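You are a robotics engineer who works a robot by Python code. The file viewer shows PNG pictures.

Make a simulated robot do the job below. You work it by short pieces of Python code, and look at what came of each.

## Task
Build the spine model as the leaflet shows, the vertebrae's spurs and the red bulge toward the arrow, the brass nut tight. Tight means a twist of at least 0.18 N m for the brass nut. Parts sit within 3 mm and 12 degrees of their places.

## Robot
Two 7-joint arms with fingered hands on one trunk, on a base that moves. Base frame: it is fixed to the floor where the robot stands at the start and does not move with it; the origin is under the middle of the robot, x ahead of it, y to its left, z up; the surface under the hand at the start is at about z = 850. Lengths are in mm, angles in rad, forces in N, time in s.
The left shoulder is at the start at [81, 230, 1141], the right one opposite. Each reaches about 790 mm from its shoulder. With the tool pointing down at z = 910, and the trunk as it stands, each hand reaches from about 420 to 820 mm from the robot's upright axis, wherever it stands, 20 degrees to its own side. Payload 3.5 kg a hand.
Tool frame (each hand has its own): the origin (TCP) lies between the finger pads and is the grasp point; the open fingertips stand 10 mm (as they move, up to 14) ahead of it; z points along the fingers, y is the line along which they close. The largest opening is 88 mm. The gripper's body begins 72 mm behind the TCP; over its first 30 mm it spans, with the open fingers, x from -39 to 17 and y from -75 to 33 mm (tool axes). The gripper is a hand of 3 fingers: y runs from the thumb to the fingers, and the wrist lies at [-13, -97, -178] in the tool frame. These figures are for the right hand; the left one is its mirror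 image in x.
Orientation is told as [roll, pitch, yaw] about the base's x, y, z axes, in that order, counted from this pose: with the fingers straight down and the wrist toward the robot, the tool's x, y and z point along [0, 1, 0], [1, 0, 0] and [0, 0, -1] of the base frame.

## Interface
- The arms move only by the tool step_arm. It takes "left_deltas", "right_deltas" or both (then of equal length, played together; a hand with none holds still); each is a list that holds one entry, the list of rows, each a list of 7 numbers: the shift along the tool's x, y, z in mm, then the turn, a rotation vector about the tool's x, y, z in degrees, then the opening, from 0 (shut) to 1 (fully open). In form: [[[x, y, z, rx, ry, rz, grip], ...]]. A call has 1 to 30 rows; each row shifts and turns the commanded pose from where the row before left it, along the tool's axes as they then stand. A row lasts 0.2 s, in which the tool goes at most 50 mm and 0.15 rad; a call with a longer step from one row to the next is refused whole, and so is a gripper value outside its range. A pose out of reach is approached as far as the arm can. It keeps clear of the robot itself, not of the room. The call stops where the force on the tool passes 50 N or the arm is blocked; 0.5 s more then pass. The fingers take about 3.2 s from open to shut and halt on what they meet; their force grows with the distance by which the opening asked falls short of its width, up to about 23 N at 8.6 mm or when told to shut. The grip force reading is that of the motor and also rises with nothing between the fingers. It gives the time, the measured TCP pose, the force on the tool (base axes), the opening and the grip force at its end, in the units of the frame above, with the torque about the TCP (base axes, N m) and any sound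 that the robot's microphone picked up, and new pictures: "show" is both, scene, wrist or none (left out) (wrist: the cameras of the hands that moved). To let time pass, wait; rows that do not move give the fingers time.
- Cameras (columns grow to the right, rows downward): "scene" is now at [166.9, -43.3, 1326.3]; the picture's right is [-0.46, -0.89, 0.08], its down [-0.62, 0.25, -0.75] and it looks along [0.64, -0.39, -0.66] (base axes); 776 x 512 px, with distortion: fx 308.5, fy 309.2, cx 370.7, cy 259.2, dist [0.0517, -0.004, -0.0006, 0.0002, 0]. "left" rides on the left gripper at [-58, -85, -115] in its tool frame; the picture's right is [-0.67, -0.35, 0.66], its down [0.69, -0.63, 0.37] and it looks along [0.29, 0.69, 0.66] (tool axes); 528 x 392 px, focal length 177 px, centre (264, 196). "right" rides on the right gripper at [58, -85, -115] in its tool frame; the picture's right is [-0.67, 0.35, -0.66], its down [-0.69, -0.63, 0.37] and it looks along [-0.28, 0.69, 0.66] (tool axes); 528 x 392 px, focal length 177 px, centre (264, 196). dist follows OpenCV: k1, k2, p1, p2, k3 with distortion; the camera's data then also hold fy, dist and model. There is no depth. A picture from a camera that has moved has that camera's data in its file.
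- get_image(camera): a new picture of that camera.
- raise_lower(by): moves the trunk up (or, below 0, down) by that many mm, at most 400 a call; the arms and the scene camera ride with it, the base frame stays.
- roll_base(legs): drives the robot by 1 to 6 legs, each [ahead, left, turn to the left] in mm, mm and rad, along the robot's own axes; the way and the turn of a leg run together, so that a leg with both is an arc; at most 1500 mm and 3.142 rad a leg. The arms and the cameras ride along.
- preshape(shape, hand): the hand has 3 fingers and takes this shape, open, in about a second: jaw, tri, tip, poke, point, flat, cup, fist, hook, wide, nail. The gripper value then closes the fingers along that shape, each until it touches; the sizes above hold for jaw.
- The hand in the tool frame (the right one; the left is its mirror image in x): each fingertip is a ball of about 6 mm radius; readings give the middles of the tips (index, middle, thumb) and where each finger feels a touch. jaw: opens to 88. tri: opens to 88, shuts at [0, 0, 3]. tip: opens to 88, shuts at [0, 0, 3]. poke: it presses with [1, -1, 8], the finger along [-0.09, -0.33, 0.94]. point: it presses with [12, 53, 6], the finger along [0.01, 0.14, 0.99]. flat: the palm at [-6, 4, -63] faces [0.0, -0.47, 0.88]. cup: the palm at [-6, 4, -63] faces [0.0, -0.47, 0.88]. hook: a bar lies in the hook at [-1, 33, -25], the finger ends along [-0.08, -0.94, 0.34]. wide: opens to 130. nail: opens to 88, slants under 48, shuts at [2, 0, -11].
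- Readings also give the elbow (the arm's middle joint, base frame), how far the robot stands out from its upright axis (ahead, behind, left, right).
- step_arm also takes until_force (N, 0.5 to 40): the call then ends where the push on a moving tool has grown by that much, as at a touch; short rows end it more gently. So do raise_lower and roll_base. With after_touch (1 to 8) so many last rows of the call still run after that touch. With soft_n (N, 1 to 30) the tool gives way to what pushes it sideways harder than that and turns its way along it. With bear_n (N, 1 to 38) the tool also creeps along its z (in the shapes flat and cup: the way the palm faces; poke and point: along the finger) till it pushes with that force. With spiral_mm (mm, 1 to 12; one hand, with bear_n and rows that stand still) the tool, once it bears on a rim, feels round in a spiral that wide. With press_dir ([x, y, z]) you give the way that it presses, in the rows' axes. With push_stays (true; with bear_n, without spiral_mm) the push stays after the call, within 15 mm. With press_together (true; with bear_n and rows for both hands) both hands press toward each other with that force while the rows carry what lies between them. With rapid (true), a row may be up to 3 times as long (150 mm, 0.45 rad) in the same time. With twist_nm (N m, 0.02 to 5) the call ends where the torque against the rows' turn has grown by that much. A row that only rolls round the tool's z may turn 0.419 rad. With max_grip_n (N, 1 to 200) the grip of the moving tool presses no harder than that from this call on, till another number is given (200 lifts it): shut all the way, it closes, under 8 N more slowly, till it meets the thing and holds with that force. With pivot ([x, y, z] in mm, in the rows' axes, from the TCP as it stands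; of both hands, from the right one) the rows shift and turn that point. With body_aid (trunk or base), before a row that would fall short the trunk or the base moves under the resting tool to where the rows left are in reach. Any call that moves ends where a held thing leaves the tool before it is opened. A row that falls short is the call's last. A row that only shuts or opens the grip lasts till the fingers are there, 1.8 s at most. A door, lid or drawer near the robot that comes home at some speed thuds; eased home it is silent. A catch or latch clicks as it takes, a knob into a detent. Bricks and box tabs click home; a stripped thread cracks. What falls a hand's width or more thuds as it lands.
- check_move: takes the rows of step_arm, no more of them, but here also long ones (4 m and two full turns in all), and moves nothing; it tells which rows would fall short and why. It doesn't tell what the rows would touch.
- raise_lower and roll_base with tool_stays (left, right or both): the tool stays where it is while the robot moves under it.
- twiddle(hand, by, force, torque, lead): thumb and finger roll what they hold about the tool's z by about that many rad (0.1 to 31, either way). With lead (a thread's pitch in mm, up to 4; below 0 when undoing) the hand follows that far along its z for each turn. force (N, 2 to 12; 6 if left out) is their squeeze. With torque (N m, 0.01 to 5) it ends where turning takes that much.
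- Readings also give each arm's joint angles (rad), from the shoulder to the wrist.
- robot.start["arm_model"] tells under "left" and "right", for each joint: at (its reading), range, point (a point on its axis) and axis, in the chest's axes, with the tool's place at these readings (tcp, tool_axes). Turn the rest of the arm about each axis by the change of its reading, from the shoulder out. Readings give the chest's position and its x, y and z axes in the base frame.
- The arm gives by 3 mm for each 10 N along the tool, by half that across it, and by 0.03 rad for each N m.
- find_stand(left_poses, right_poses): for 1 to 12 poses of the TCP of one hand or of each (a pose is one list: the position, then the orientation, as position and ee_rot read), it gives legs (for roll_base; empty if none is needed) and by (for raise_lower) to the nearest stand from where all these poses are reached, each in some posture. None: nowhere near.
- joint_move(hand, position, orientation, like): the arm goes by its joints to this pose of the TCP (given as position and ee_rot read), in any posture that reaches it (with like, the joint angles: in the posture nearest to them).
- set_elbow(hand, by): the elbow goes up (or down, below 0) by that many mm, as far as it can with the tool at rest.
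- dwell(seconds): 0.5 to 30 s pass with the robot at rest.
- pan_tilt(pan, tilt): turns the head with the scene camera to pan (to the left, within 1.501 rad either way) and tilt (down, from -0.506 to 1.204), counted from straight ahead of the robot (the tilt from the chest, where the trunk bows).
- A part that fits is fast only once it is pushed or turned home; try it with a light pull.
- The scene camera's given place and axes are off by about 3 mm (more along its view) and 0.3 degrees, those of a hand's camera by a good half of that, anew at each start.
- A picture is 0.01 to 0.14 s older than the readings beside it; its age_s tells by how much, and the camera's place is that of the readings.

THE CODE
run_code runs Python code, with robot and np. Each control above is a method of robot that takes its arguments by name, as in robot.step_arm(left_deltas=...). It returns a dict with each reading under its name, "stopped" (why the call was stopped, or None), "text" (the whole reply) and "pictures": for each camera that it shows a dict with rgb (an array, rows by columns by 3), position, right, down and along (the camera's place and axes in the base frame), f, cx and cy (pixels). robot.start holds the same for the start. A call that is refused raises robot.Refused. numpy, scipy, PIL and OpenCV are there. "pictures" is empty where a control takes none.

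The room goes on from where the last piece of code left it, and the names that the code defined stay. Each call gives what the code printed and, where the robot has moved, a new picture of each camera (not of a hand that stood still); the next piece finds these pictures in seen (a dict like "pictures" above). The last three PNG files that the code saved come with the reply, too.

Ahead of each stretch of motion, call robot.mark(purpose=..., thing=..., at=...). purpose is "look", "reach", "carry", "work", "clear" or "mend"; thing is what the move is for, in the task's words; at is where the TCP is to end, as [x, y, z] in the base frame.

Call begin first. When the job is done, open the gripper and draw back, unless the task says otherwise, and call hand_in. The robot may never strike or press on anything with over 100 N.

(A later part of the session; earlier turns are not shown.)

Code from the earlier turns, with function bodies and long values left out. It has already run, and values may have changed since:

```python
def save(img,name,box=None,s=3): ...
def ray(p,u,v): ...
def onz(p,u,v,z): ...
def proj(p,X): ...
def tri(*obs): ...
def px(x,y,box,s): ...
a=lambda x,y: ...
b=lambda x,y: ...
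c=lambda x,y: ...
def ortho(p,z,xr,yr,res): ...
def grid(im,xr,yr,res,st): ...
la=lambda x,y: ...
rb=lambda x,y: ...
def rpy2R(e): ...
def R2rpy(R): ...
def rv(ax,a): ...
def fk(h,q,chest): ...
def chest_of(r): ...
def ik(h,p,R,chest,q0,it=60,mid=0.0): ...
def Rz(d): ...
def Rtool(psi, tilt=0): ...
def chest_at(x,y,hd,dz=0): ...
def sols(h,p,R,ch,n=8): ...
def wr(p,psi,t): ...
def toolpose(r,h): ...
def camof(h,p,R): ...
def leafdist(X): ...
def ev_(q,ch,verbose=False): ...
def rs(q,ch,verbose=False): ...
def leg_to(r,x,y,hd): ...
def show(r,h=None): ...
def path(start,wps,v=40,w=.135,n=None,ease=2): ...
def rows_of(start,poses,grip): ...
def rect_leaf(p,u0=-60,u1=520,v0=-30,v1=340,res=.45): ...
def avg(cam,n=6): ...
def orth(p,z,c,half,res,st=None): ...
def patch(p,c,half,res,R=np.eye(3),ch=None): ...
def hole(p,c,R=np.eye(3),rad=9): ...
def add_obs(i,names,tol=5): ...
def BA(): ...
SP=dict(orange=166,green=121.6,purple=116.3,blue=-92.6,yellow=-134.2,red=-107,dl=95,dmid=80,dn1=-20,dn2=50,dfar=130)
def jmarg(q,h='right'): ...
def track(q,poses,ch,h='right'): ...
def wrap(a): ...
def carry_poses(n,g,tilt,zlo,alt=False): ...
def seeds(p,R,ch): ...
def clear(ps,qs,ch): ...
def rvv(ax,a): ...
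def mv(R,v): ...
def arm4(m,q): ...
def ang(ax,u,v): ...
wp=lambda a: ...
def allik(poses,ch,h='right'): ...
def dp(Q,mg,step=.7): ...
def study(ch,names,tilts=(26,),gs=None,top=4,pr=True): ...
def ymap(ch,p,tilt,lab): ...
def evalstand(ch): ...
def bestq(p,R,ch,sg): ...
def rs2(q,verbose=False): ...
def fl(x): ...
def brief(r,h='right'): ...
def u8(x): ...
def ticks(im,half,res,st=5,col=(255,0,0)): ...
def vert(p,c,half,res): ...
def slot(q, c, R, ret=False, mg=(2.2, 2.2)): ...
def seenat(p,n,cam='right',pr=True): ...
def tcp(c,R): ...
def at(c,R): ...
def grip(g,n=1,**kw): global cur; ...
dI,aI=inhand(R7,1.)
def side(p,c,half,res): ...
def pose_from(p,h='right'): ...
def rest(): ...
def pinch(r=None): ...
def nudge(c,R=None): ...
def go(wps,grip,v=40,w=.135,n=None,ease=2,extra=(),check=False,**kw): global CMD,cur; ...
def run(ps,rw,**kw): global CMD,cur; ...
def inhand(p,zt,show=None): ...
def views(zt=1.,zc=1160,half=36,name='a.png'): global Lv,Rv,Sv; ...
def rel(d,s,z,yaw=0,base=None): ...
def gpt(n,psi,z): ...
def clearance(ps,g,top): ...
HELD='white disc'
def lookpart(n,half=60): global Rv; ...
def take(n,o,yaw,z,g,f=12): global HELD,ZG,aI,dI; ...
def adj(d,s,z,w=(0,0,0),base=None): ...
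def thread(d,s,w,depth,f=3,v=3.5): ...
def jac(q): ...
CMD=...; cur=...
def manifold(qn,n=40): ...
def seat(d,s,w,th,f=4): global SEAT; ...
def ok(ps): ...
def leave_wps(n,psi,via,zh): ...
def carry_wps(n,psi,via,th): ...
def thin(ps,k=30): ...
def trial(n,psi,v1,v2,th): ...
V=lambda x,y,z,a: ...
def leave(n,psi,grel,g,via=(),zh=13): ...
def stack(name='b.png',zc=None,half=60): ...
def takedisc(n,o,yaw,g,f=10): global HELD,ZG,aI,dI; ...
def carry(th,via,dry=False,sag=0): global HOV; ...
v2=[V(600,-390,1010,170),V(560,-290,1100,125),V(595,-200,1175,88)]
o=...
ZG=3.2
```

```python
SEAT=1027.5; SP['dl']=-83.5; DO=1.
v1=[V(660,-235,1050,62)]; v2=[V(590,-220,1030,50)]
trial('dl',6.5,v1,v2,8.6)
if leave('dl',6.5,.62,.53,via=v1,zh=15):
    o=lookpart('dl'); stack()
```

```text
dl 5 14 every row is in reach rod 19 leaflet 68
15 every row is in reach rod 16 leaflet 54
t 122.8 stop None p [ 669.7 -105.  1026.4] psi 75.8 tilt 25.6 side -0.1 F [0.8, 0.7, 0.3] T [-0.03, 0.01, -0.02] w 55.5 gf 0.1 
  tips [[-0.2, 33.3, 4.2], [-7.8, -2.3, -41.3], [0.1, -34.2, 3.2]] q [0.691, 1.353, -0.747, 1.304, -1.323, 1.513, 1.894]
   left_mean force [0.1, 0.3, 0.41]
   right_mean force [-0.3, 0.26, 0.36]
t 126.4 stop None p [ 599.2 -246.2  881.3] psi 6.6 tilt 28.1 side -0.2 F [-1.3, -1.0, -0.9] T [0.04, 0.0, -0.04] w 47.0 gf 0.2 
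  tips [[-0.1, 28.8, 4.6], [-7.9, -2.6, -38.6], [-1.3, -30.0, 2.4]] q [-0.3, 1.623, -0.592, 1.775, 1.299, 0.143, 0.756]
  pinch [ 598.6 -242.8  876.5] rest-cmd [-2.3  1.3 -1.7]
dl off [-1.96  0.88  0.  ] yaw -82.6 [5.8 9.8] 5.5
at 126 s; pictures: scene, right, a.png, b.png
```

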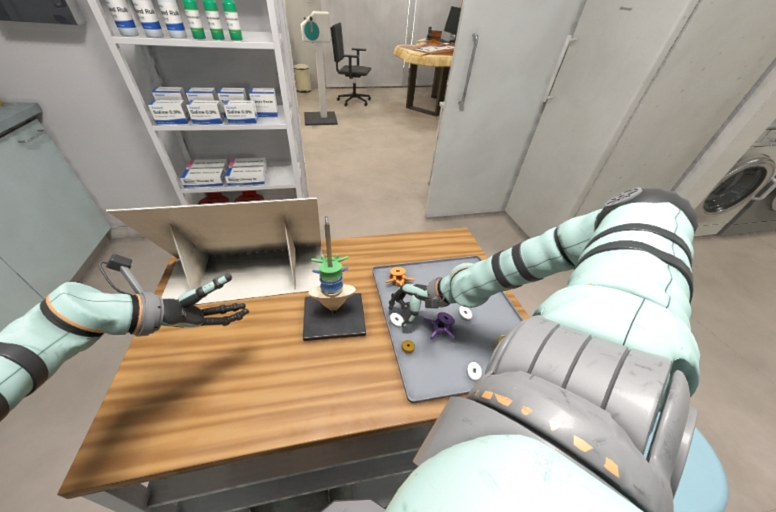

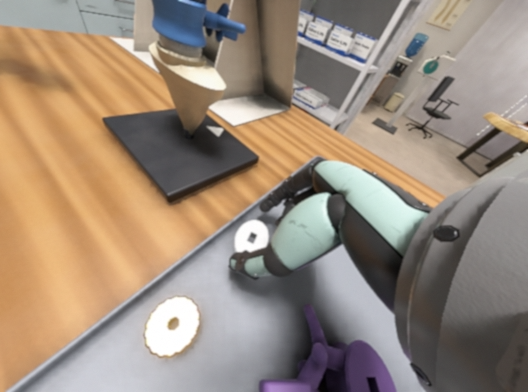

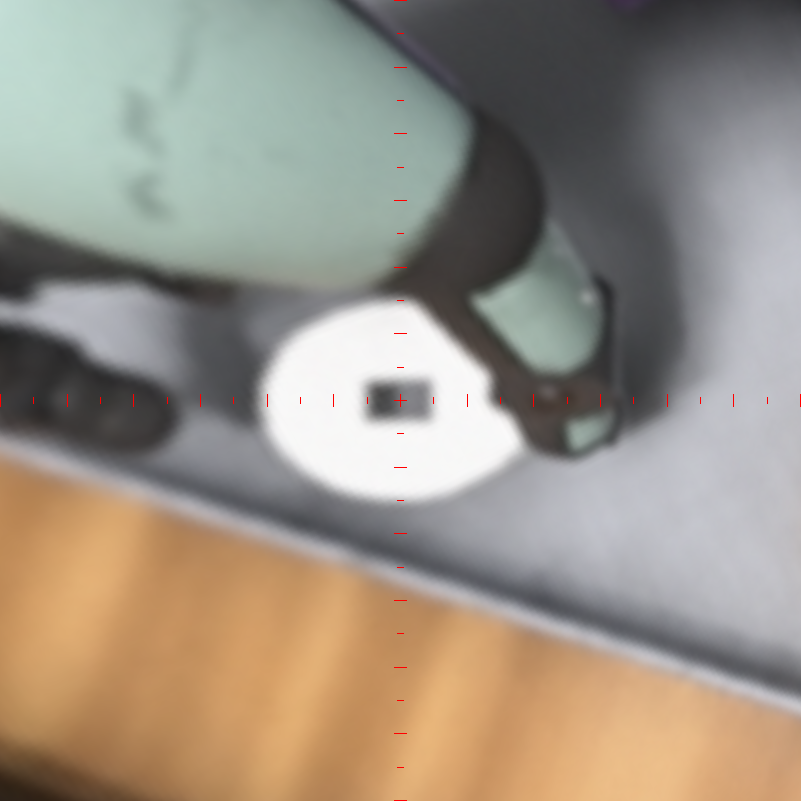

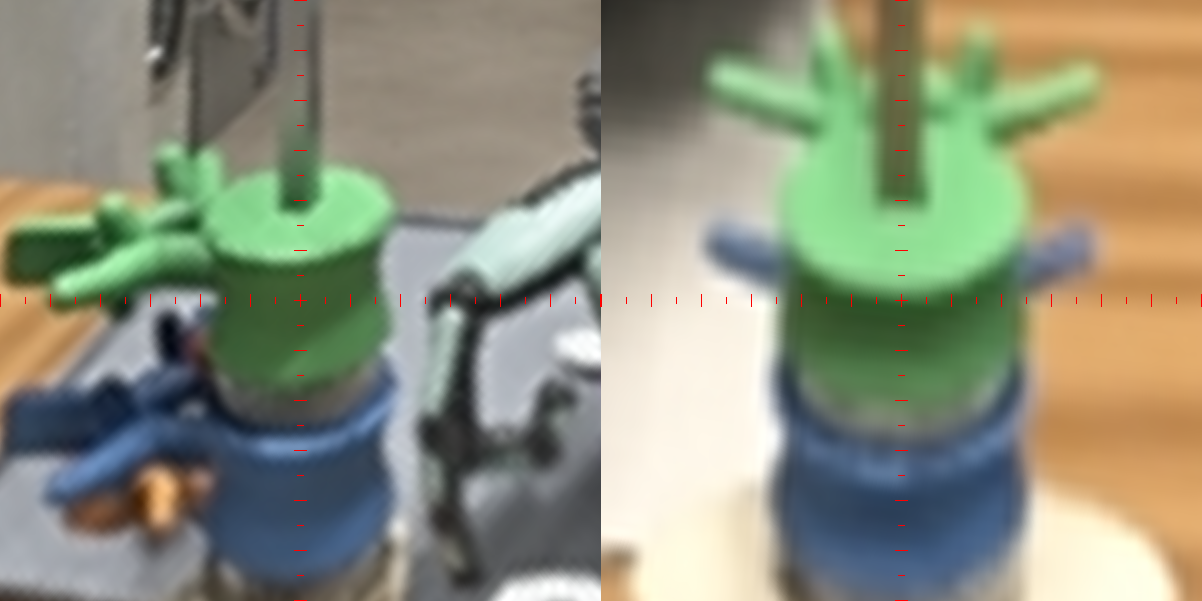

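```python
takedisc('dl',o+[.6,0,0],-83,.53)
if HELD=='white disc' and 33<cur['right_grip_width']<39 and abs(dI[0])<4.5:
    RODC=np.array([671.6,-103.4]); carry(8.6,[V(620,-235,1040,55)])
```

```text
t 128.7 stop stopped in row 8 (right hand): the force on the tool changed by as much as was asked; the commanded pose now lies on the row's line, as far along as the tool got p [ 601.5 -246.7  864.1] psi 7.2 tilt 28.1 side -0.2 F [-0.2, -0.8, 1.1] T [0.01, 0.01, 0.03] w 47.6 gf 0.2 
  tips [[0.0, 29.6, 3.2], [-7.9, -2.6, -38.6], [-1.3, -30.0, 2.4]] q [-0.206, 1.588, -0.703, 1.724, 1.194, 0.166, 0.829]
   right_touch [None, None, [-5.4, -32.9, 10.4]]
   stopped in row 8 (right hand) the force on the tool changed by as much as was asked; the commanded pose now lies on the row's line, as far along as the tool got
  pinch [ 601.9 -243.6  860.9] rest-cmd [ 0.1  0.9 -0. ]
t 130.0 stop None p [ 601.4 -246.6  864.1] psi 7.2 tilt 28.1 side -0.2 F [0.2, -0.2, 0.3] T [0.03, 0.01, 0.02] w 37.0 gf 9.7 
  tips [[-0.3, 23.8, 3.0], [-7.8, -3.1, -44.9], [0.2, -25.1, 2.1]] q [-0.206, 1.588, -0.703, 1.724, 1.194, 0.166, 0.829]
   left_mean force [-0.12, -0.07, -0.02]
   right_mean force [0.16, 0.02, 0.7]
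   right_touch [[-1.7, 20.4, 3.0], None, [-0.8, -21.7, 2.5]]
in hand [2.21 0.4  1.  ] yaw -0.2 [ 5.8 10. ] 6.4
16 every row is in reach rod 21 leaflet 135
t 133.7 stop None p [ 670.7 -103.8 1175.1] psi 75.1 tilt 28.3 side -0.0 F [0.1, -1.2, 0.4] T [0.01, 0.03, -0.03] w 36.1 gf 10.0 
  tips [[-0.3, 23.8, 3.0], [-7.4, -1.8, -48.7], [-0.1, -24.7, 2.7]] q [0.892, 1.459, -0.637, 1.312, -1.415, 1.841, 2.004]
   right_touch [[-1.2, 21.0, 3.1], None, [-0.6, -21.2, 1.8]]
  pinch [ 668.1 -102.1 1172.5] rest-cmd [-1.3  1.1  1.9]
in hand [2.18 2.87 1.  ] yaw -90.6 [-5.3 -5.6] 15.2
slide: every row is in reach
at 134 s; pictures: scene, right, a.png
```

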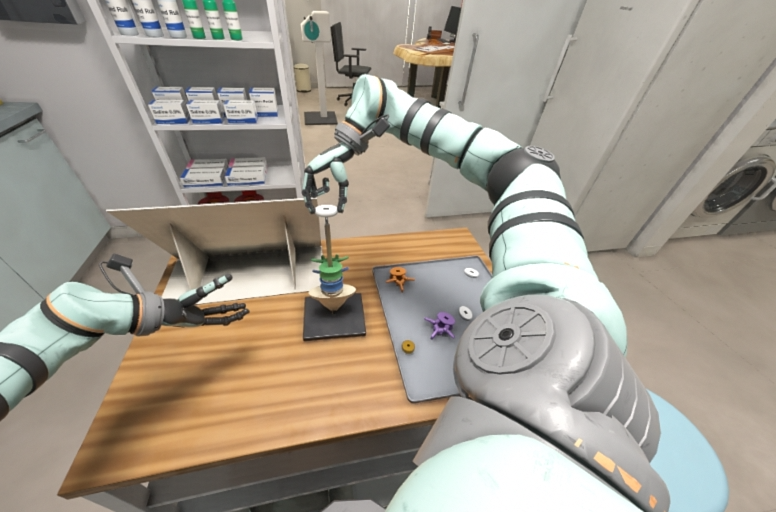

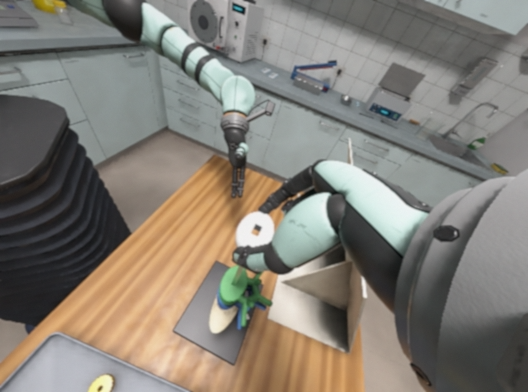

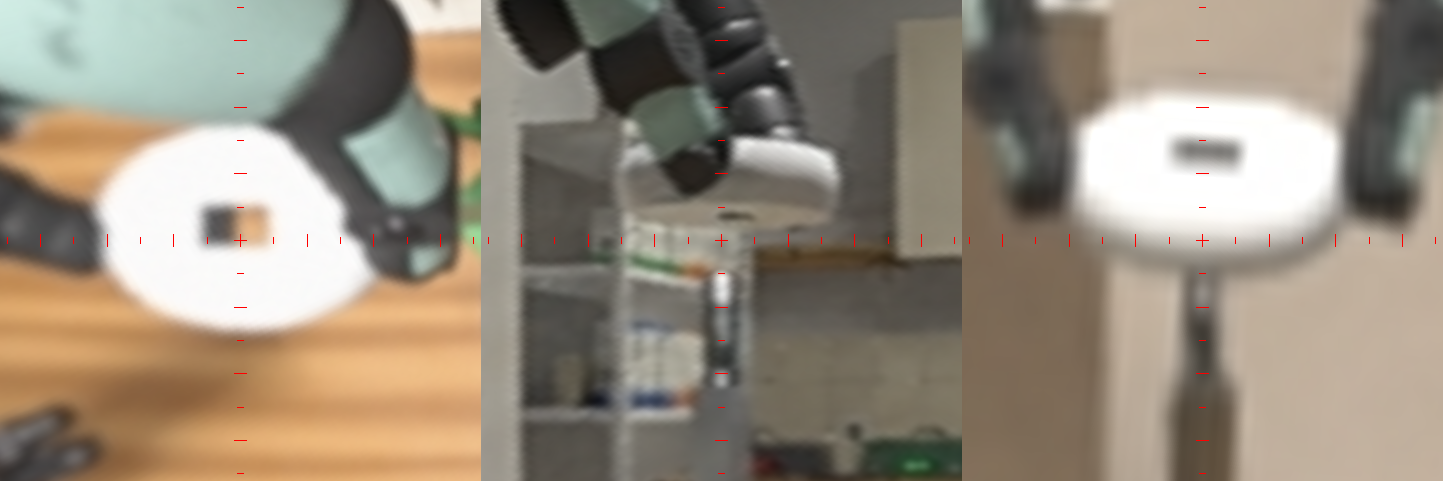

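```python
seat(1.05,.7,(-1.5,0,0),8.6)
```

```text
t 141.4 stop stopped in row 20 (right hand): the force on the tool changed by as much as was asked; the commanded pose now lies on the row's line, as far along as the tool got p [ 671.8 -103.2 1038.1] psi 75.1 tilt 28.2 side -1.3 F [-0.6, 0.8, 2.1] T [0.05, -0.04, 0.0] w 36.7 gf 10.4 
  tips [[1.0, 25.0, 4.0], [-7.4, -1.8, -48.7], [0.7, -24.8, 1.4]] q [0.698, 1.319, -0.686, 1.262, -1.407, 1.618, 1.92]
   right_touch [[-0.4, 20.9, 3.0], None, [0.2, -20.2, 2.2]]
   stopped in row 20 (right hand) the force on the tool changed by as much as was asked; the commanded pose now lies on the row's line, as far along as the tool got
  pinch [ 670.4 -104.  1033.7] rest-cmd [-0.3 -0.4 -0. ]
rows 20 underside at 1026.1, seat expected 1027.5 cmd [ 670.7 -103.6 1033.7]
at 141 s; pictures: scene, right, a.png
```

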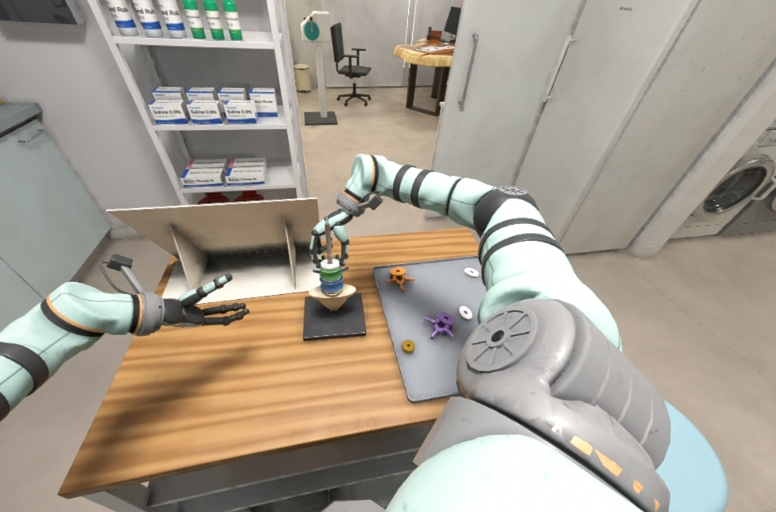

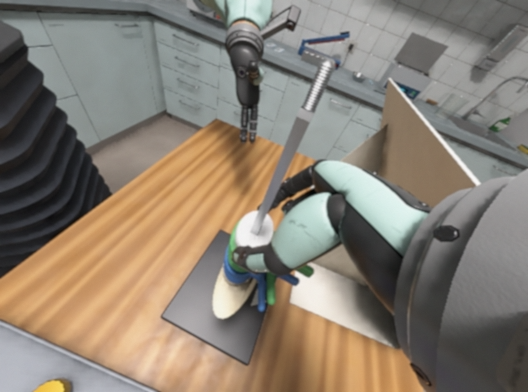

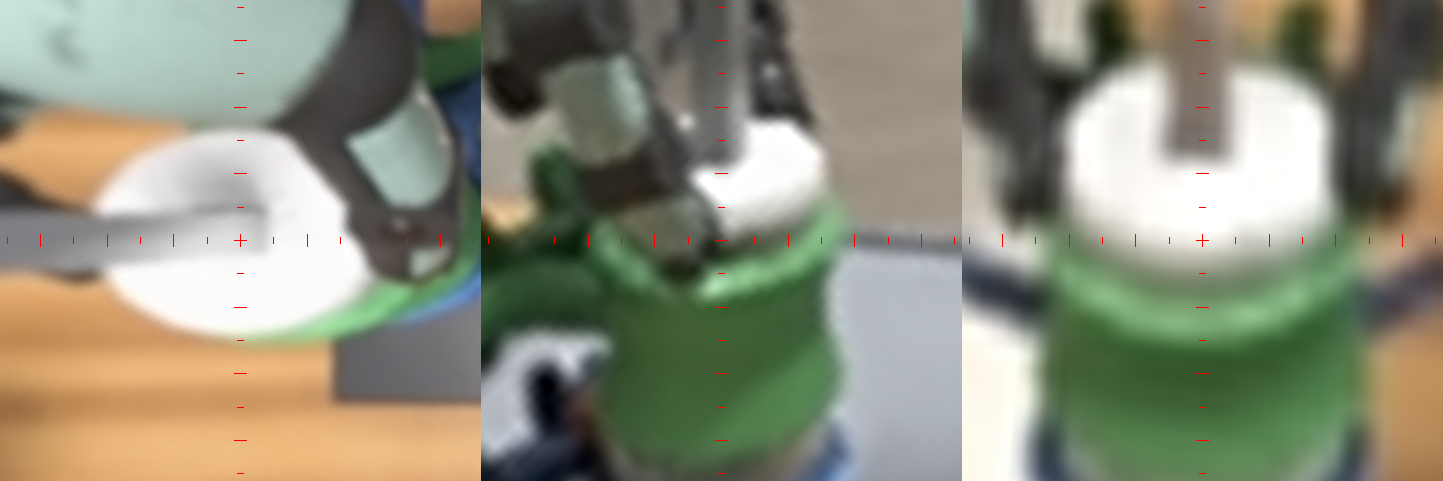

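```python
SEAT=1036.; DO=1.5; SP['yellow']=-134.5
for v1 in ([V(650,-240,1060,70),V(530,-330,985,20)],):
    for v2 in ([V(520,-310,965,25),V(590,-205,1060,65)],[V(520,-320,1000,25),V(590,-215,1100,65)],[V(500,-330,1030,25),V(570,-230,1130,65)],[V(540,-330,1030,20)]):
        trial('yellow',-44.5,v1,v2,25.2)
```

```text
yellow 8 20 every row is in reach rod 18 leaflet 69
yellow 8 20 every row is in reach rod 18 leaflet 69
yellow 8 20 every row is in reach rod 18 leaflet 69
yellow 8 19 every row is in reach rod 18 leaflet 69
at 141 s; pictures: scene
```

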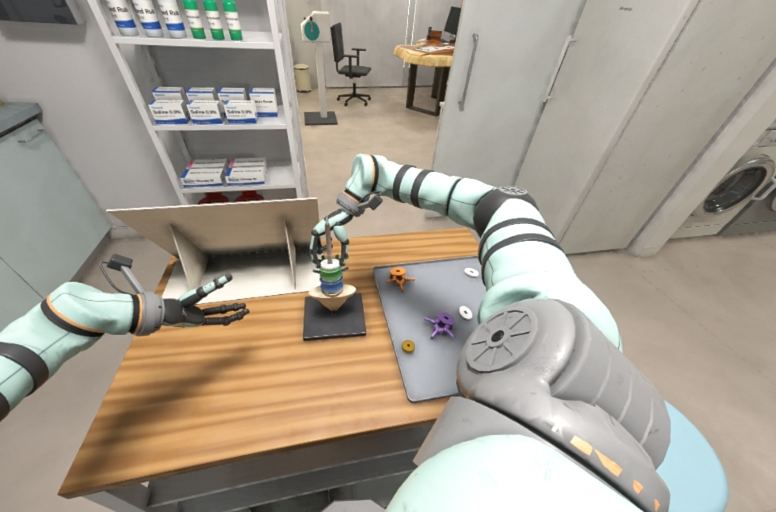

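```python
if leave('yellow',-44.5,.56,.66,via=v1):
    o=lookpart('yellow')
```

```text
23 every row is in reach rod 17 leaflet 53
t 142.9 stop None p [ 671.6 -102.9 1037. ] psi 75.1 tilt 28.2 side -1.4 F [0.1, 0.4, 0.1] T [0.01, 0.0, -0.01] w 49.5 gf 0.1 
  tips [[0.8, 30.4, 3.9], [-8.8, -3.7, -39.1], [0.2, -31.0, 3.1]] q [0.695, 1.321, -0.686, 1.267, -1.405, 1.614, 1.922]
   left_mean force [-0.01, 0.06, -0.1]
   right_mean force [-0.25, -0.27, 0.45]
t 148.0 stop None p [ 439.3 -439.1  895.6] psi -44.6 tilt 28.0 side -0.3 F [0.3, -0.1, 0.2] T [-0.01, 0.01, -0.03] w 58.8 gf 0.1 
  tips [[0.4, 34.8, 5.1], [-8.8, -3.7, -39.1], [-0.2, -34.6, 2.6]] q [-0.25, 1.883, -1.489, 2.032, 1.873, 1.206, 0.398]
  pinch [ 440.  -438.4  892.3] rest-cmd [-0.9  0.5 -0. ]
yellow off [0.13 0.33 0.  ] yaw -133.1 [5.8 9.8] 4.2
at 148 s; pictures: scene, right, a.png
```

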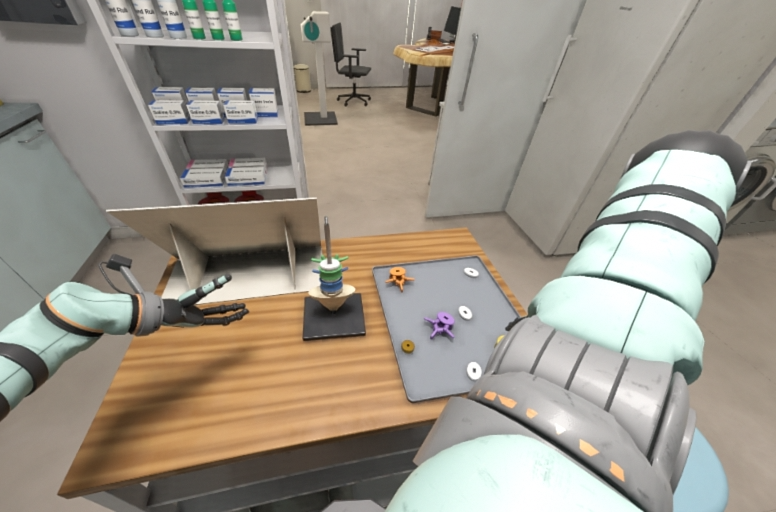

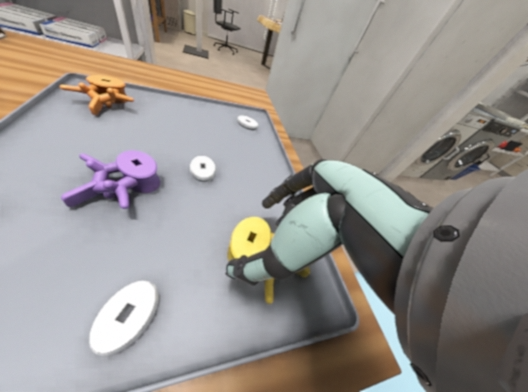

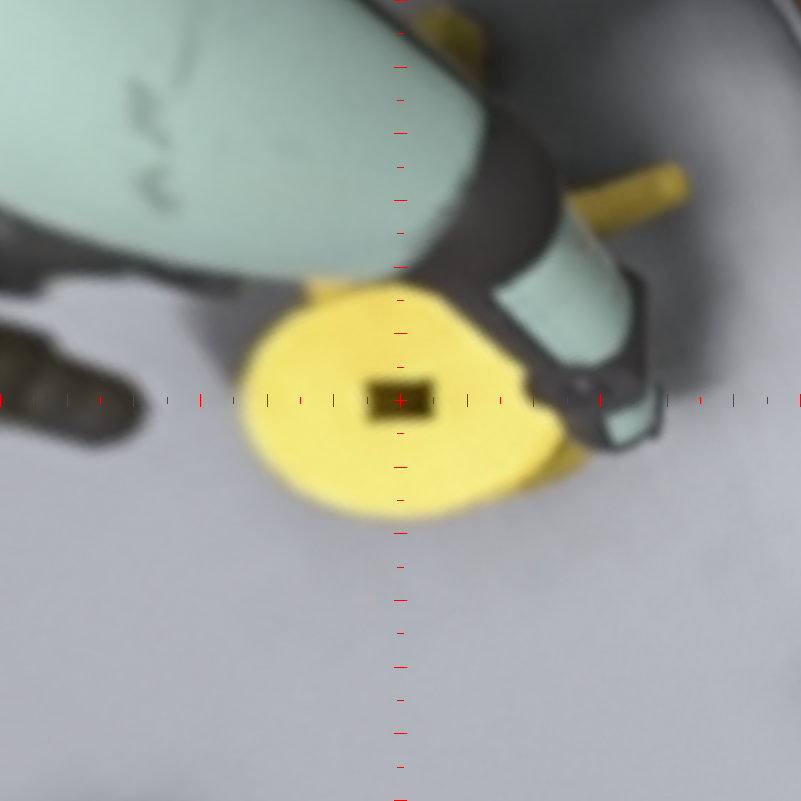

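```python
take('yellow',o,-133.5,875.6,.66)
if 38<cur['right_grip_width']<46 and abs(dI[0])<4.5 and abs(aI)<6:
    RODC=np.array([672.,-103.2]); carry(25.2,[V(515,-315,995,25),V(590,-210,1100,65)],sag=2.4)
```

```text
t 148.8 stop None p [ 440.2 -439.   878.8] psi -43.5 tilt 28.1 side 0.1 F [-0.3, -0.3, 0.1] T [-0.02, 0.03, -0.03] w 58.8 gf 0.1 
  tips [[0.4, 34.8, 5.1], [-8.8, -3.7, -39.1], [-0.2, -34.6, 2.6]] q [-0.246, 1.824, -1.484, 1.976, 1.864, 1.208, 0.38]
  pinch [ 439.8 -440.   876.8] rest-cmd [-2.2 -0.9  1.2]
t 150.3 stop None p [ 440.  -438.9  878.8] psi -43.6 tilt 28.0 side 0.1 F [1.0, 0.1, -0.7] T [-0.05, -0.07, 0.01] w 40.9 gf 12.2 
  tips [[1.0, 26.1, 3.4], [-7.8, -2.3, -44.4], [-0.4, -27.0, 2.1]] q [-0.246, 1.826, -1.484, 1.977, 1.866, 1.208, 0.38]
   left_mean force [0.24, 0.15, 0.01]
   right_mean force [0.11, 0.03, -0.22]
   right_touch [[0.8, 24.3, 2.7], None, [-1.9, -22.8, 1.9]]
top above pinch 2.6
in hand [1.47 1.36 2.57] yaw 0.2 [5.8 9.9] 3.2
23 every row is in reach rod 35 leaflet 151
t 155.4 stop None p [ 670.  -105.7 1188.5] psi 74.6 tilt 26.0 side 0.2 F [0.6, -0.2, -0.9] T [-0.01, -0.02, 0.0] w 40.6 gf 11.8 
  tips [[0.3, 27.0, 3.5], [-6.6, -2.9, -48.2], [-0.4, -27.0, 2.1]] q [-0.908, 2.491, 0.36, 1.164, -0.286, 1.595, 1.496]
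   right_touch [[-0.6, 24.8, 3.2], None, [-1.1, -23.1, 2.4]]
  pinch [ 668.2 -104.2 1185. ] rest-cmd [-2.  -0.1 -0.6]
in hand [1.98 1.18 2.57] yaw -1.2 [5.8 9.8] 3.1
slide: right hand would fall short: row 1 (row 1: joint 1, 2 at its end (1 is at the shoulder); short by 34.0 mm and 0.0 rad; another posture of the arm reaches the last pose; w
at 155 s; pictures: scene, right, a.png
```

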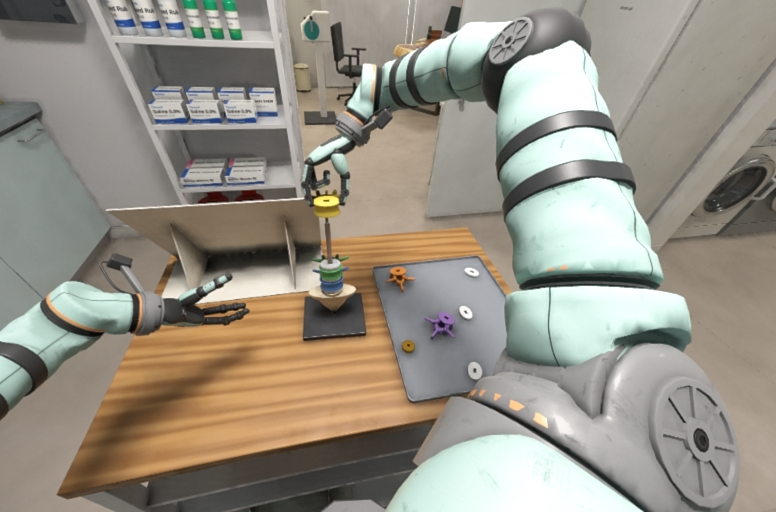

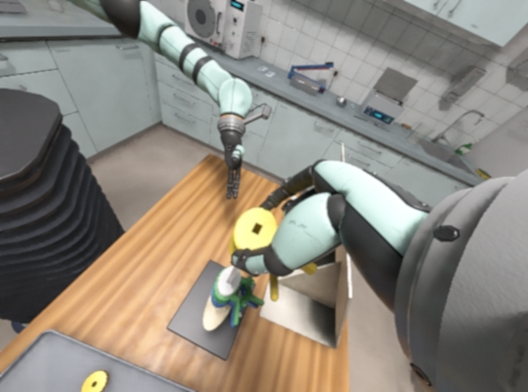

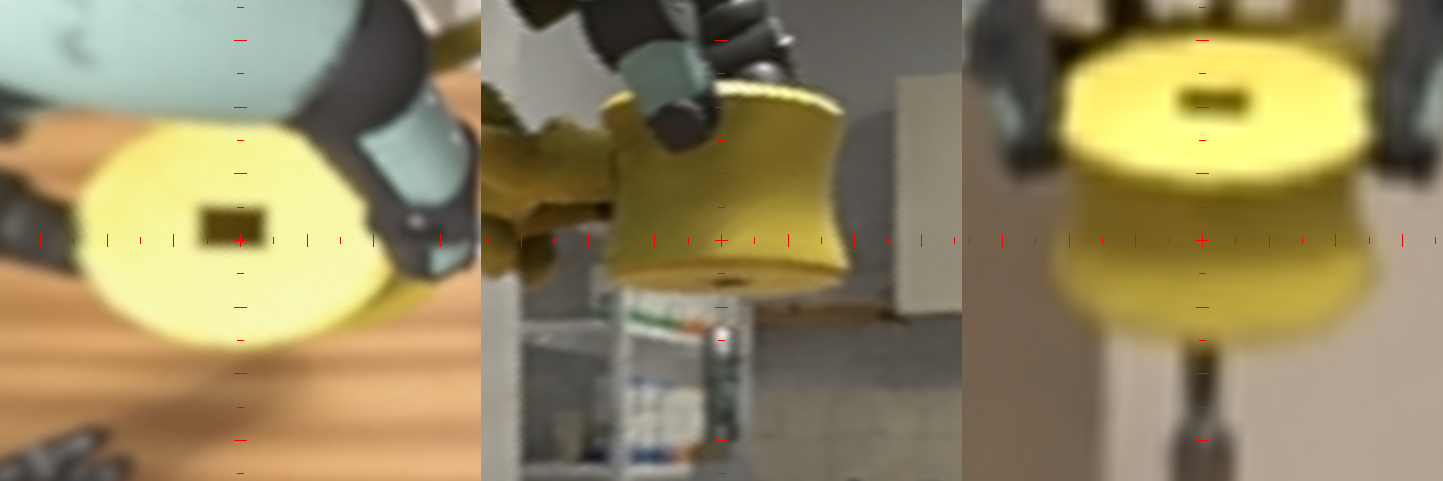

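```python
H0=adj(0,1.2,0,(0,-.8,1.)); R_=H0[1]
ps=path(CMD,[(CMD[0]+[0,-15,22],R_),(np.array([655,-215,1252.]),R_),(np.array([570,-275,1235.]),R_),(H0[0]+[-20,-55,20],R_),(H0[0]+[-1,-4,11],R_),H0],v=30)
low=adj(0,0,-132,base=H0); txt=ok(ps+[low]); print(len(ps),txt)
if txt.startswith('every'):
    robot.mark(purpose='mend',thing=HELD,at=fl(H0[0]))
    run(ps,rows_of(CMD,ps,0.)); views(ZG,zc=1168); inhand(Rv,ZG); print(ok([low]))
```

```text
18 every row is in reach
t 159.5 stop None p [ 672.1 -103.  1190.6] psi 75.4 tilt 24.9 side 0.1 F [-0.2, 0.5, -0.6] T [0.03, -0.01, 0.04] w 40.6 gf 12.2 
  tips [[0.3, 27.0, 3.5], [-6.6, -2.9, -48.2], [-0.4, -27.0, 2.1]] q [0.827, 1.398, -0.419, 1.328, -1.609, 1.944, 2.014]
   right_touch [[-1.6, 24.3, 3.0], None, [-1.4, -22.9, 1.2]]
  pinch [ 670.1 -103.1 1185.5] rest-cmd [-0.5 -0.2 -0.1]
in hand [2.02 1.23 2.57] yaw -0.8 [5.7 9.8] 3.0
every row is in reach
at 160 s; pictures: scene, a.png
```

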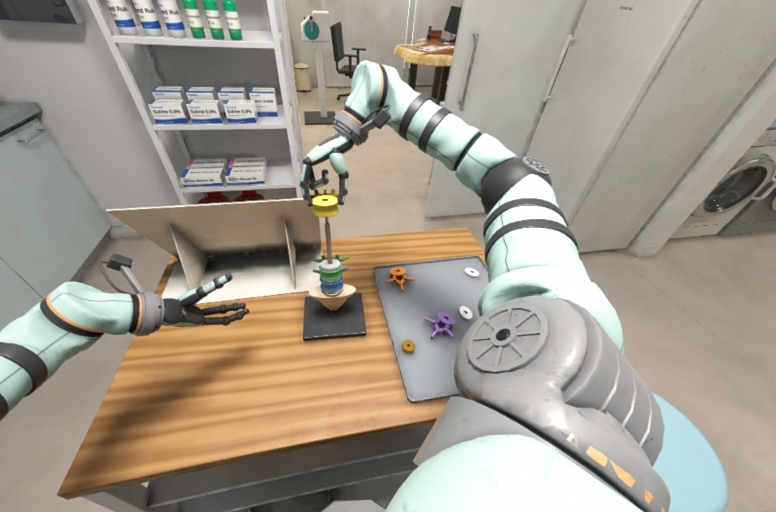

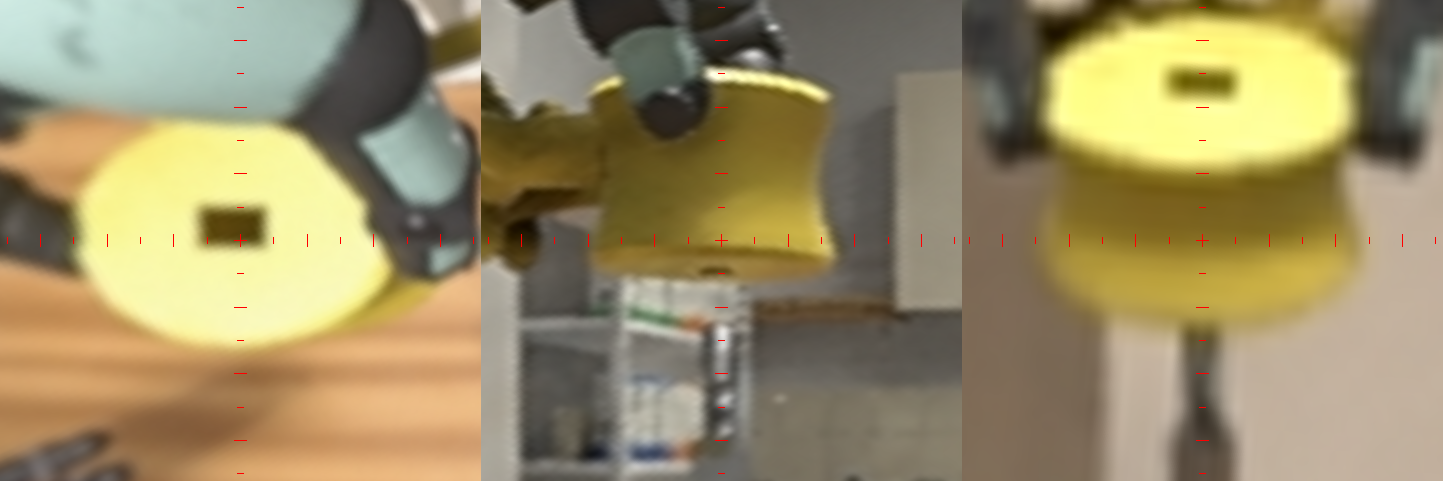

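```python
seat(-1.3,-.15,(0,-.4,0),25.2)
```

```text
t 166.8 stop stopped in row 20 (right hand): the force on the tool changed by as much as was asked; the commanded pose now lies on the row's line, as far along as the tool got p [ 670.  -104.  1061.4] psi 75.4 tilt 24.5 side 0.1 F [0.5, -1.4, 0.2] T [0.02, 0.02, -0.01] w 40.6 gf 12.3 
  tips [[0.3, 27.0, 3.5], [-6.6, -2.9, -48.2], [-0.4, -27.0, 2.1]] q [0.572, 1.276, -0.389, 1.353, -1.611, 1.71, 1.967]
   right_touch [[-0.9, 24.2, 3.1], None, [-1.0, -22.6, 2.1]]
   stopped in row 20 (right hand) the force on the tool changed by as much as was asked; the commanded pose now lies on the row's line, as far along as the tool got
  pinch [ 669.7 -101.8 1058.7] rest-cmd [ 0.2  1.7 -0. ]
rows 20 underside at 1036.1, seat expected 1036.0 cmd [ 669.5 -103.5 1058.7]
at 167 s; pictures: scene, right, a.png
```

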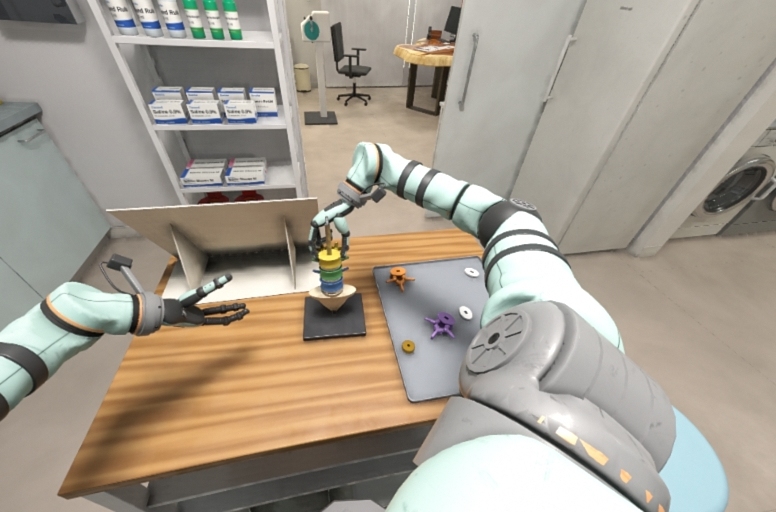

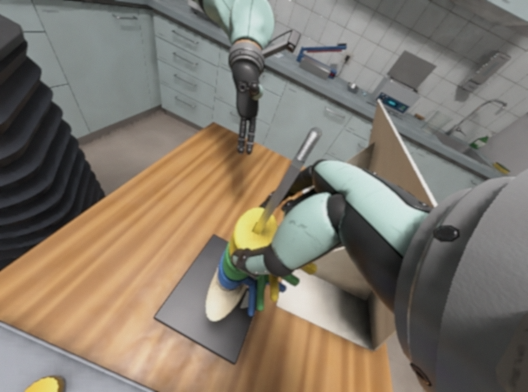

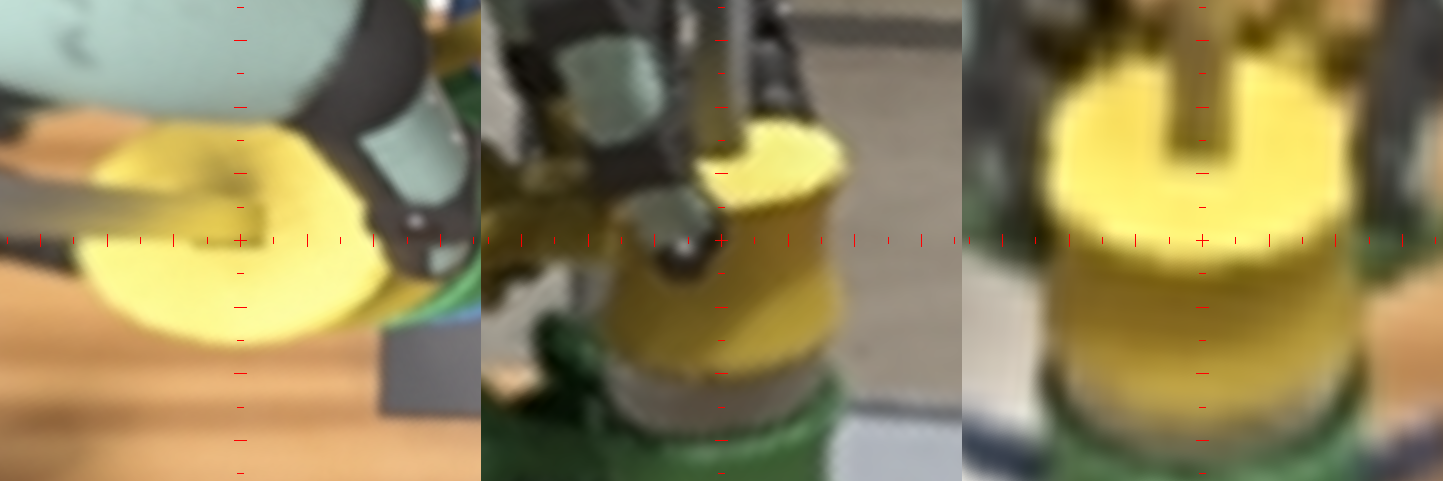

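```python
SEAT=1061.3; DO=1.; SP['dfar']=125.
v1=[V(625,-220,1090,85),V(570,-310,1040,125),V(585,-440,985,175)]
v2=[V(590,-440,1000,175),V(560,-300,1095,125),V(595,-200,1170,88)]
trial('dfar',215,v1,v2,8.6)
if leave('dfar',215,.61,.53,via=v1,zh=15):
    o=lookpart('dfar'); stack(zc=1020,half=75)
```

```text
dfar 9 21 every row is in reach rod 17 leaflet 70
25 every row is in reach rod 16 leaflet 72
t 168.0 stop None p [ 669.8 -104.  1061. ] psi 75.4 tilt 24.5 side 0.1 F [0.1, -0.8, 0.7] T [0.0, -0.01, -0.02] w 53.0 gf 0.0 
  tips [[-0.8, 32.8, 2.5], [-7.1, -3.9, -40.9], [-0.1, -34.5, 2.0]] q [0.571, 1.276, -0.389, 1.353, -1.611, 1.71, 1.967]
   left_mean force [-0.07, 0.01, 0.02]
   right_mean force [0.31, -0.19, 0.63]
t 173.6 stop None p [ 675.8 -524.7  879.3] psi -145.2 tilt 27.9 side -0.1 F [-0.8, -0.3, -0.2] T [0.0, 0.0, 0.02] w 45.6 gf 0.0 
  tips [[-0.3, 29.1, 3.9], [-8.5, -2.4, -39.5], [0.0, -30.5, 1.5]] q [0.581, 1.283, -1.204, 0.742, -2.426, 1.611, -0.684]
  pinch [ 676.6 -526.   876.5] rest-cmd [-1.4  0.5 -2. ]
dfar off [ 1.12 -0.79  0.  ] yaw 125.9 [6.1 9.9] 6.1
at 174 s; pictures: scene, right, a.png, b.png
```

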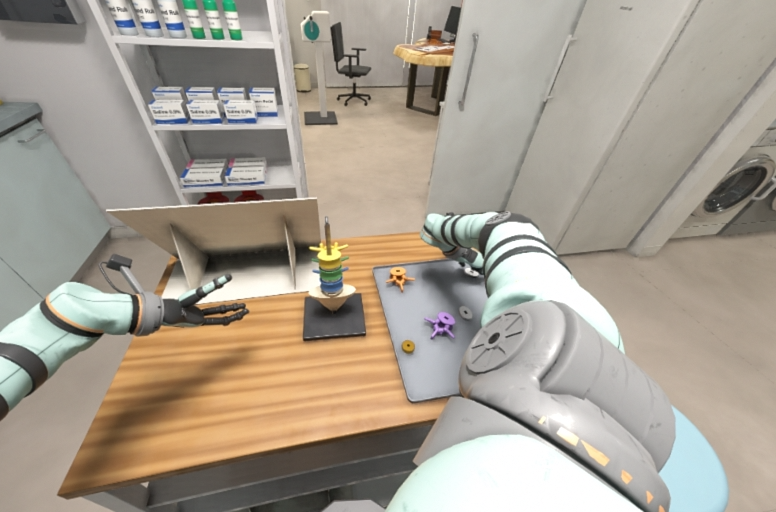

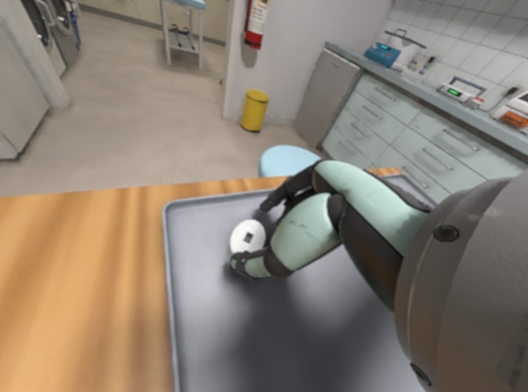

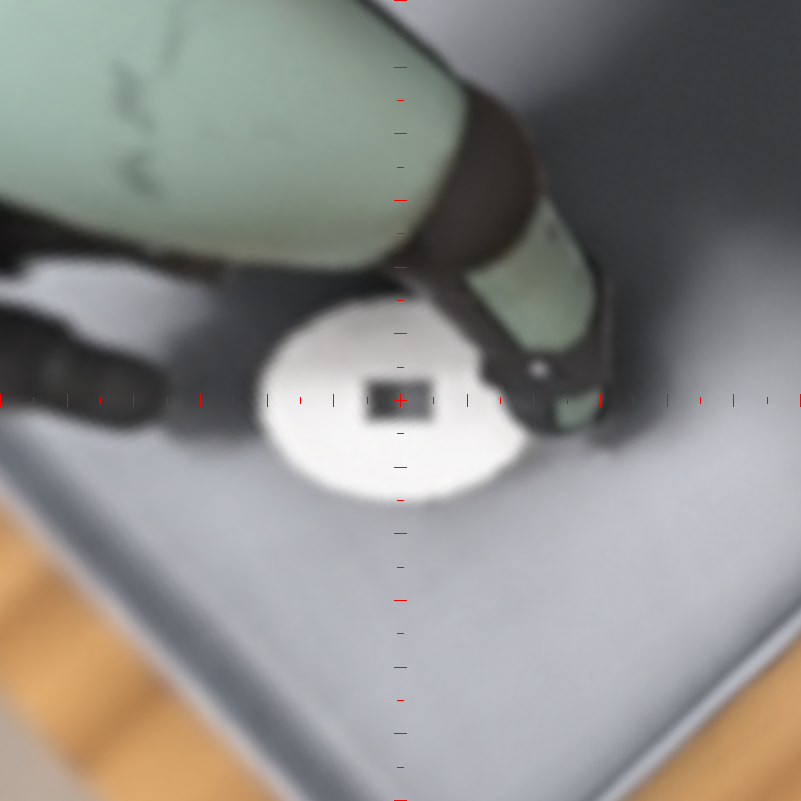

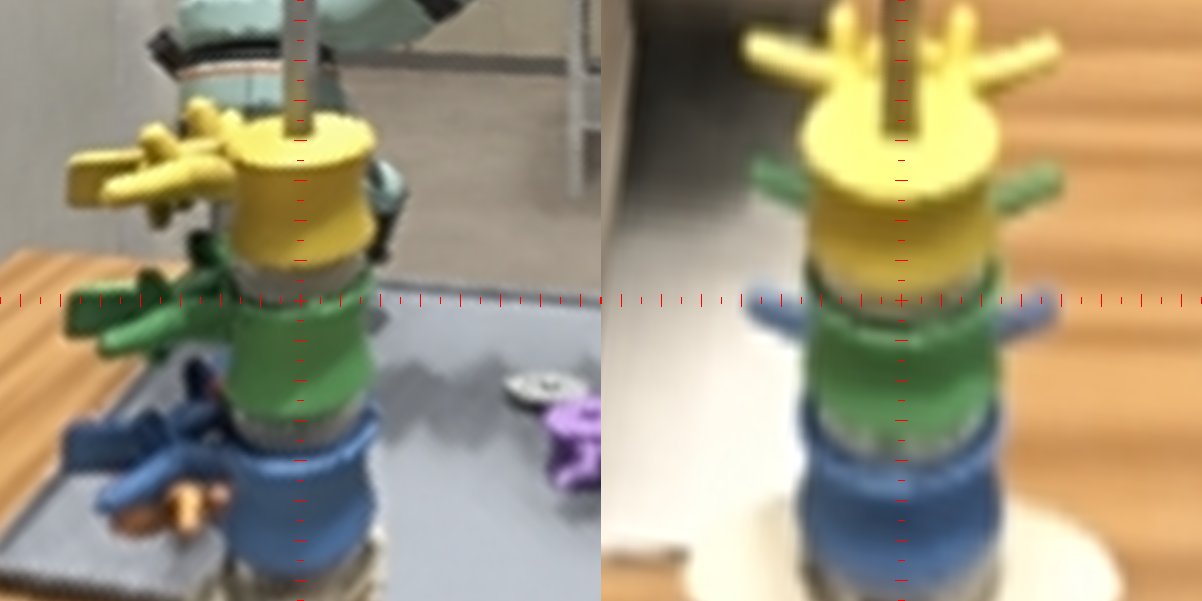

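```python
HELD=None
takedisc('dfar',o,125.7,.53)
if HELD=='white disc' and 33<cur['right_grip_width']<39 and abs(dI[0])<4.5 and abs(aI)<6:
    RODC=np.array([671.8,-103.1]); carry(8.6,v2)
```

```text
t 175.7 stop stopped in row 8 (right hand): the force on the tool changed by as much as was asked; the commanded pose now lies on the row's line, as far along as the tool got p [ 678.8 -526.8  863.8] psi -144.1 tilt 28.1 side -0.3 F [-0.5, 0.7, 0.6] T [0.03, 0.0, -0.02] w 45.4 gf 0.1 
  tips [[-0.3, 29.1, 3.9], [-8.5, -2.4, -39.5], [0.0, -30.5, 1.5]] q [0.583, 1.216, -1.201, 0.639, -2.424, 1.559, -0.703]
   right_touch [[-4.0, 30.8, 8.5], None, [-4.8, -32.6, 8.9]]
   stopped in row 8 (right hand) the force on the tool changed by as much as was asked; the commanded pose now lies on the row's line, as far along as the tool got
  pinch [ 679.6 -527.4  863. ] rest-cmd [-1.1  0.3 -0. ]
t 176.9 stop None p [ 678.9 -526.9  863.9] psi -144.1 tilt 28.1 side -0.3 F [0.6, 0.9, 1.3] T [0.01, -0.01, 0.03] w 36.2 gf 9.8 
  tips [[-0.2, 23.5, 3.2], [-7.7, -2.6, -45.0], [-0.4, -24.6, 1.9]] q [0.583, 1.216, -1.201, 0.639, -2.424, 1.559, -0.702]
   left_mean force [0.09, 0.2, 0.03]
   right_mean force [-0.01, 0.33, 1.5]
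   right_touch [[-0.9, 20.3, 3.9], None, [-0.9, -22.0, 3.2]]
in hand [2.58 0.33 1.  ] yaw -1.1 [6.  9.7] 6.4
24 every row is in reach rod 21 leaflet 135
t 182.2 stop None p [ 671.4 -103.3 1172.7] psi 75.9 tilt 28.4 side 0.1 F [0.2, 0.8, -0.4] T [0.02, -0.01, 0.03] w 36.9 gf 5.1 
  tips [[-0.2, 25.0, 2.5], [-7.6, -2.4, -48.9], [-0.4, -24.6, 1.9]] q [0.93, 1.463, -0.698, 1.297, -1.389, 1.838, 1.974]
   right_touch [[-1.7, 20.9, 3.1], None, [-0.7, -21.3, 2.2]]
  pinch [ 669.  -103.  1170.5] rest-cmd [-0.2 -0.2 -0.1]
in hand [2.79 2.51 1.  ] yaw -1.4 [5.9 5.6] 12.2
slide: every row is in reach
at 182 s; pictures: scene, right, a.png
```

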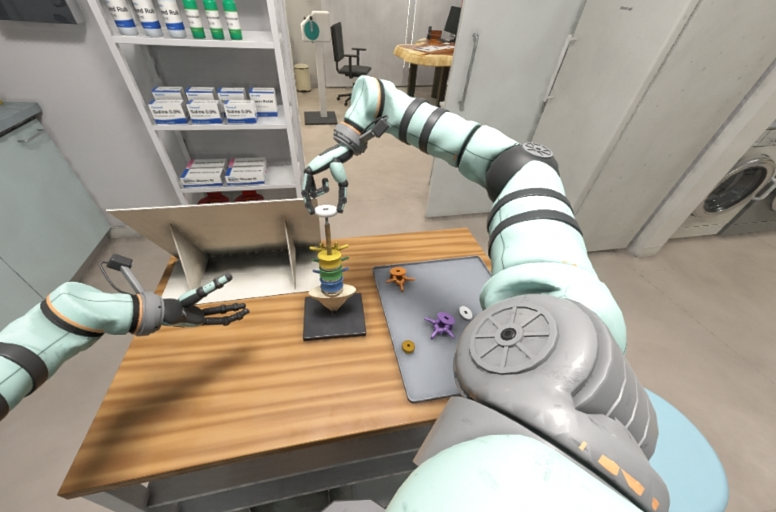

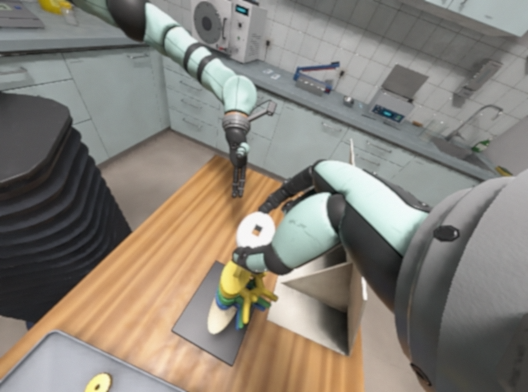

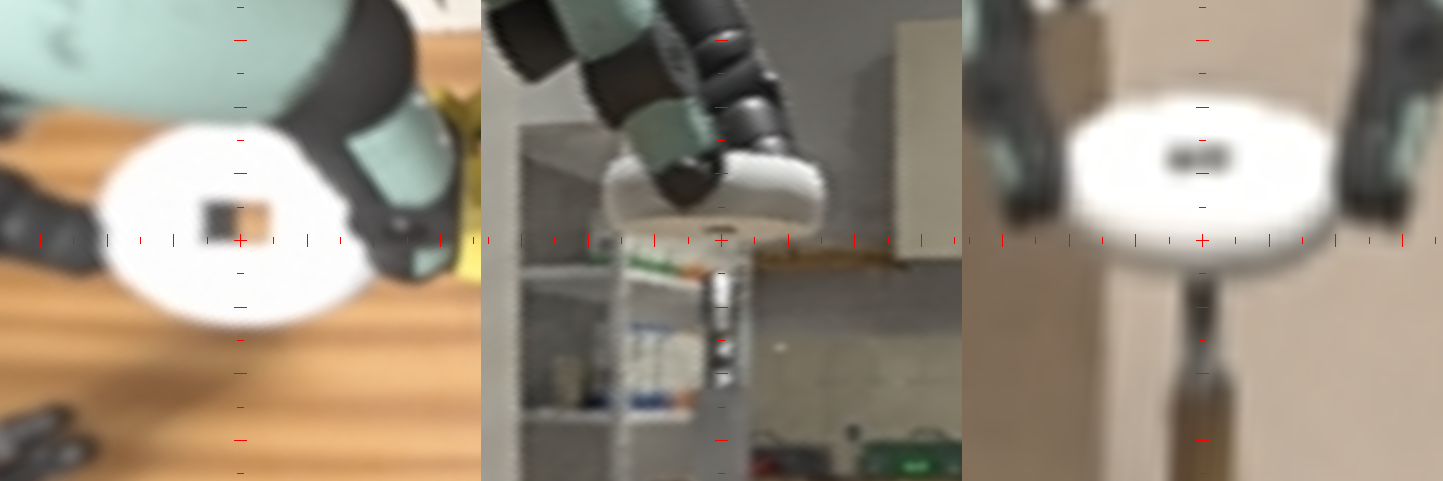

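```python
seat(-.8,-.2,(-.7,0,0),8.6,f=3)
```

```text
t 188.1 stop stopped in row 18 (right hand): the force on the tool changed by as much as was asked; the commanded pose now lies on the row's line, as far along as the tool got p [ 669.4 -102.6 1072.7] psi 75.8 tilt 28.1 side -0.5 F [0.6, -0.2, 0.9] T [-0.04, 0.0, 0.0] w 38.4 gf 6.4 
  tips [[1.4, 25.2, 2.7], [-6.9, -2.8, -48.1], [-0.4, -24.6, 1.9]] q [0.733, 1.374, -0.679, 1.304, -1.382, 1.658, 1.934]
   right_touch [[-0.3, 20.4, 3.0], None, [-1.3, -21.1, 2.2]]
   stopped in row 18 (right hand) the force on the tool changed by as much as was asked; the commanded pose now lies on the row's line, as far along as the tool got
  pinch [ 668.  -102.6 1069.8] rest-cmd [-0.5  0.7 -0. ]
rows 19 underside at 1062.2, seat expected 1061.3 cmd [ 668.5 -103.3 1069.8]
at 188 s; pictures: scene, right, a.png
```

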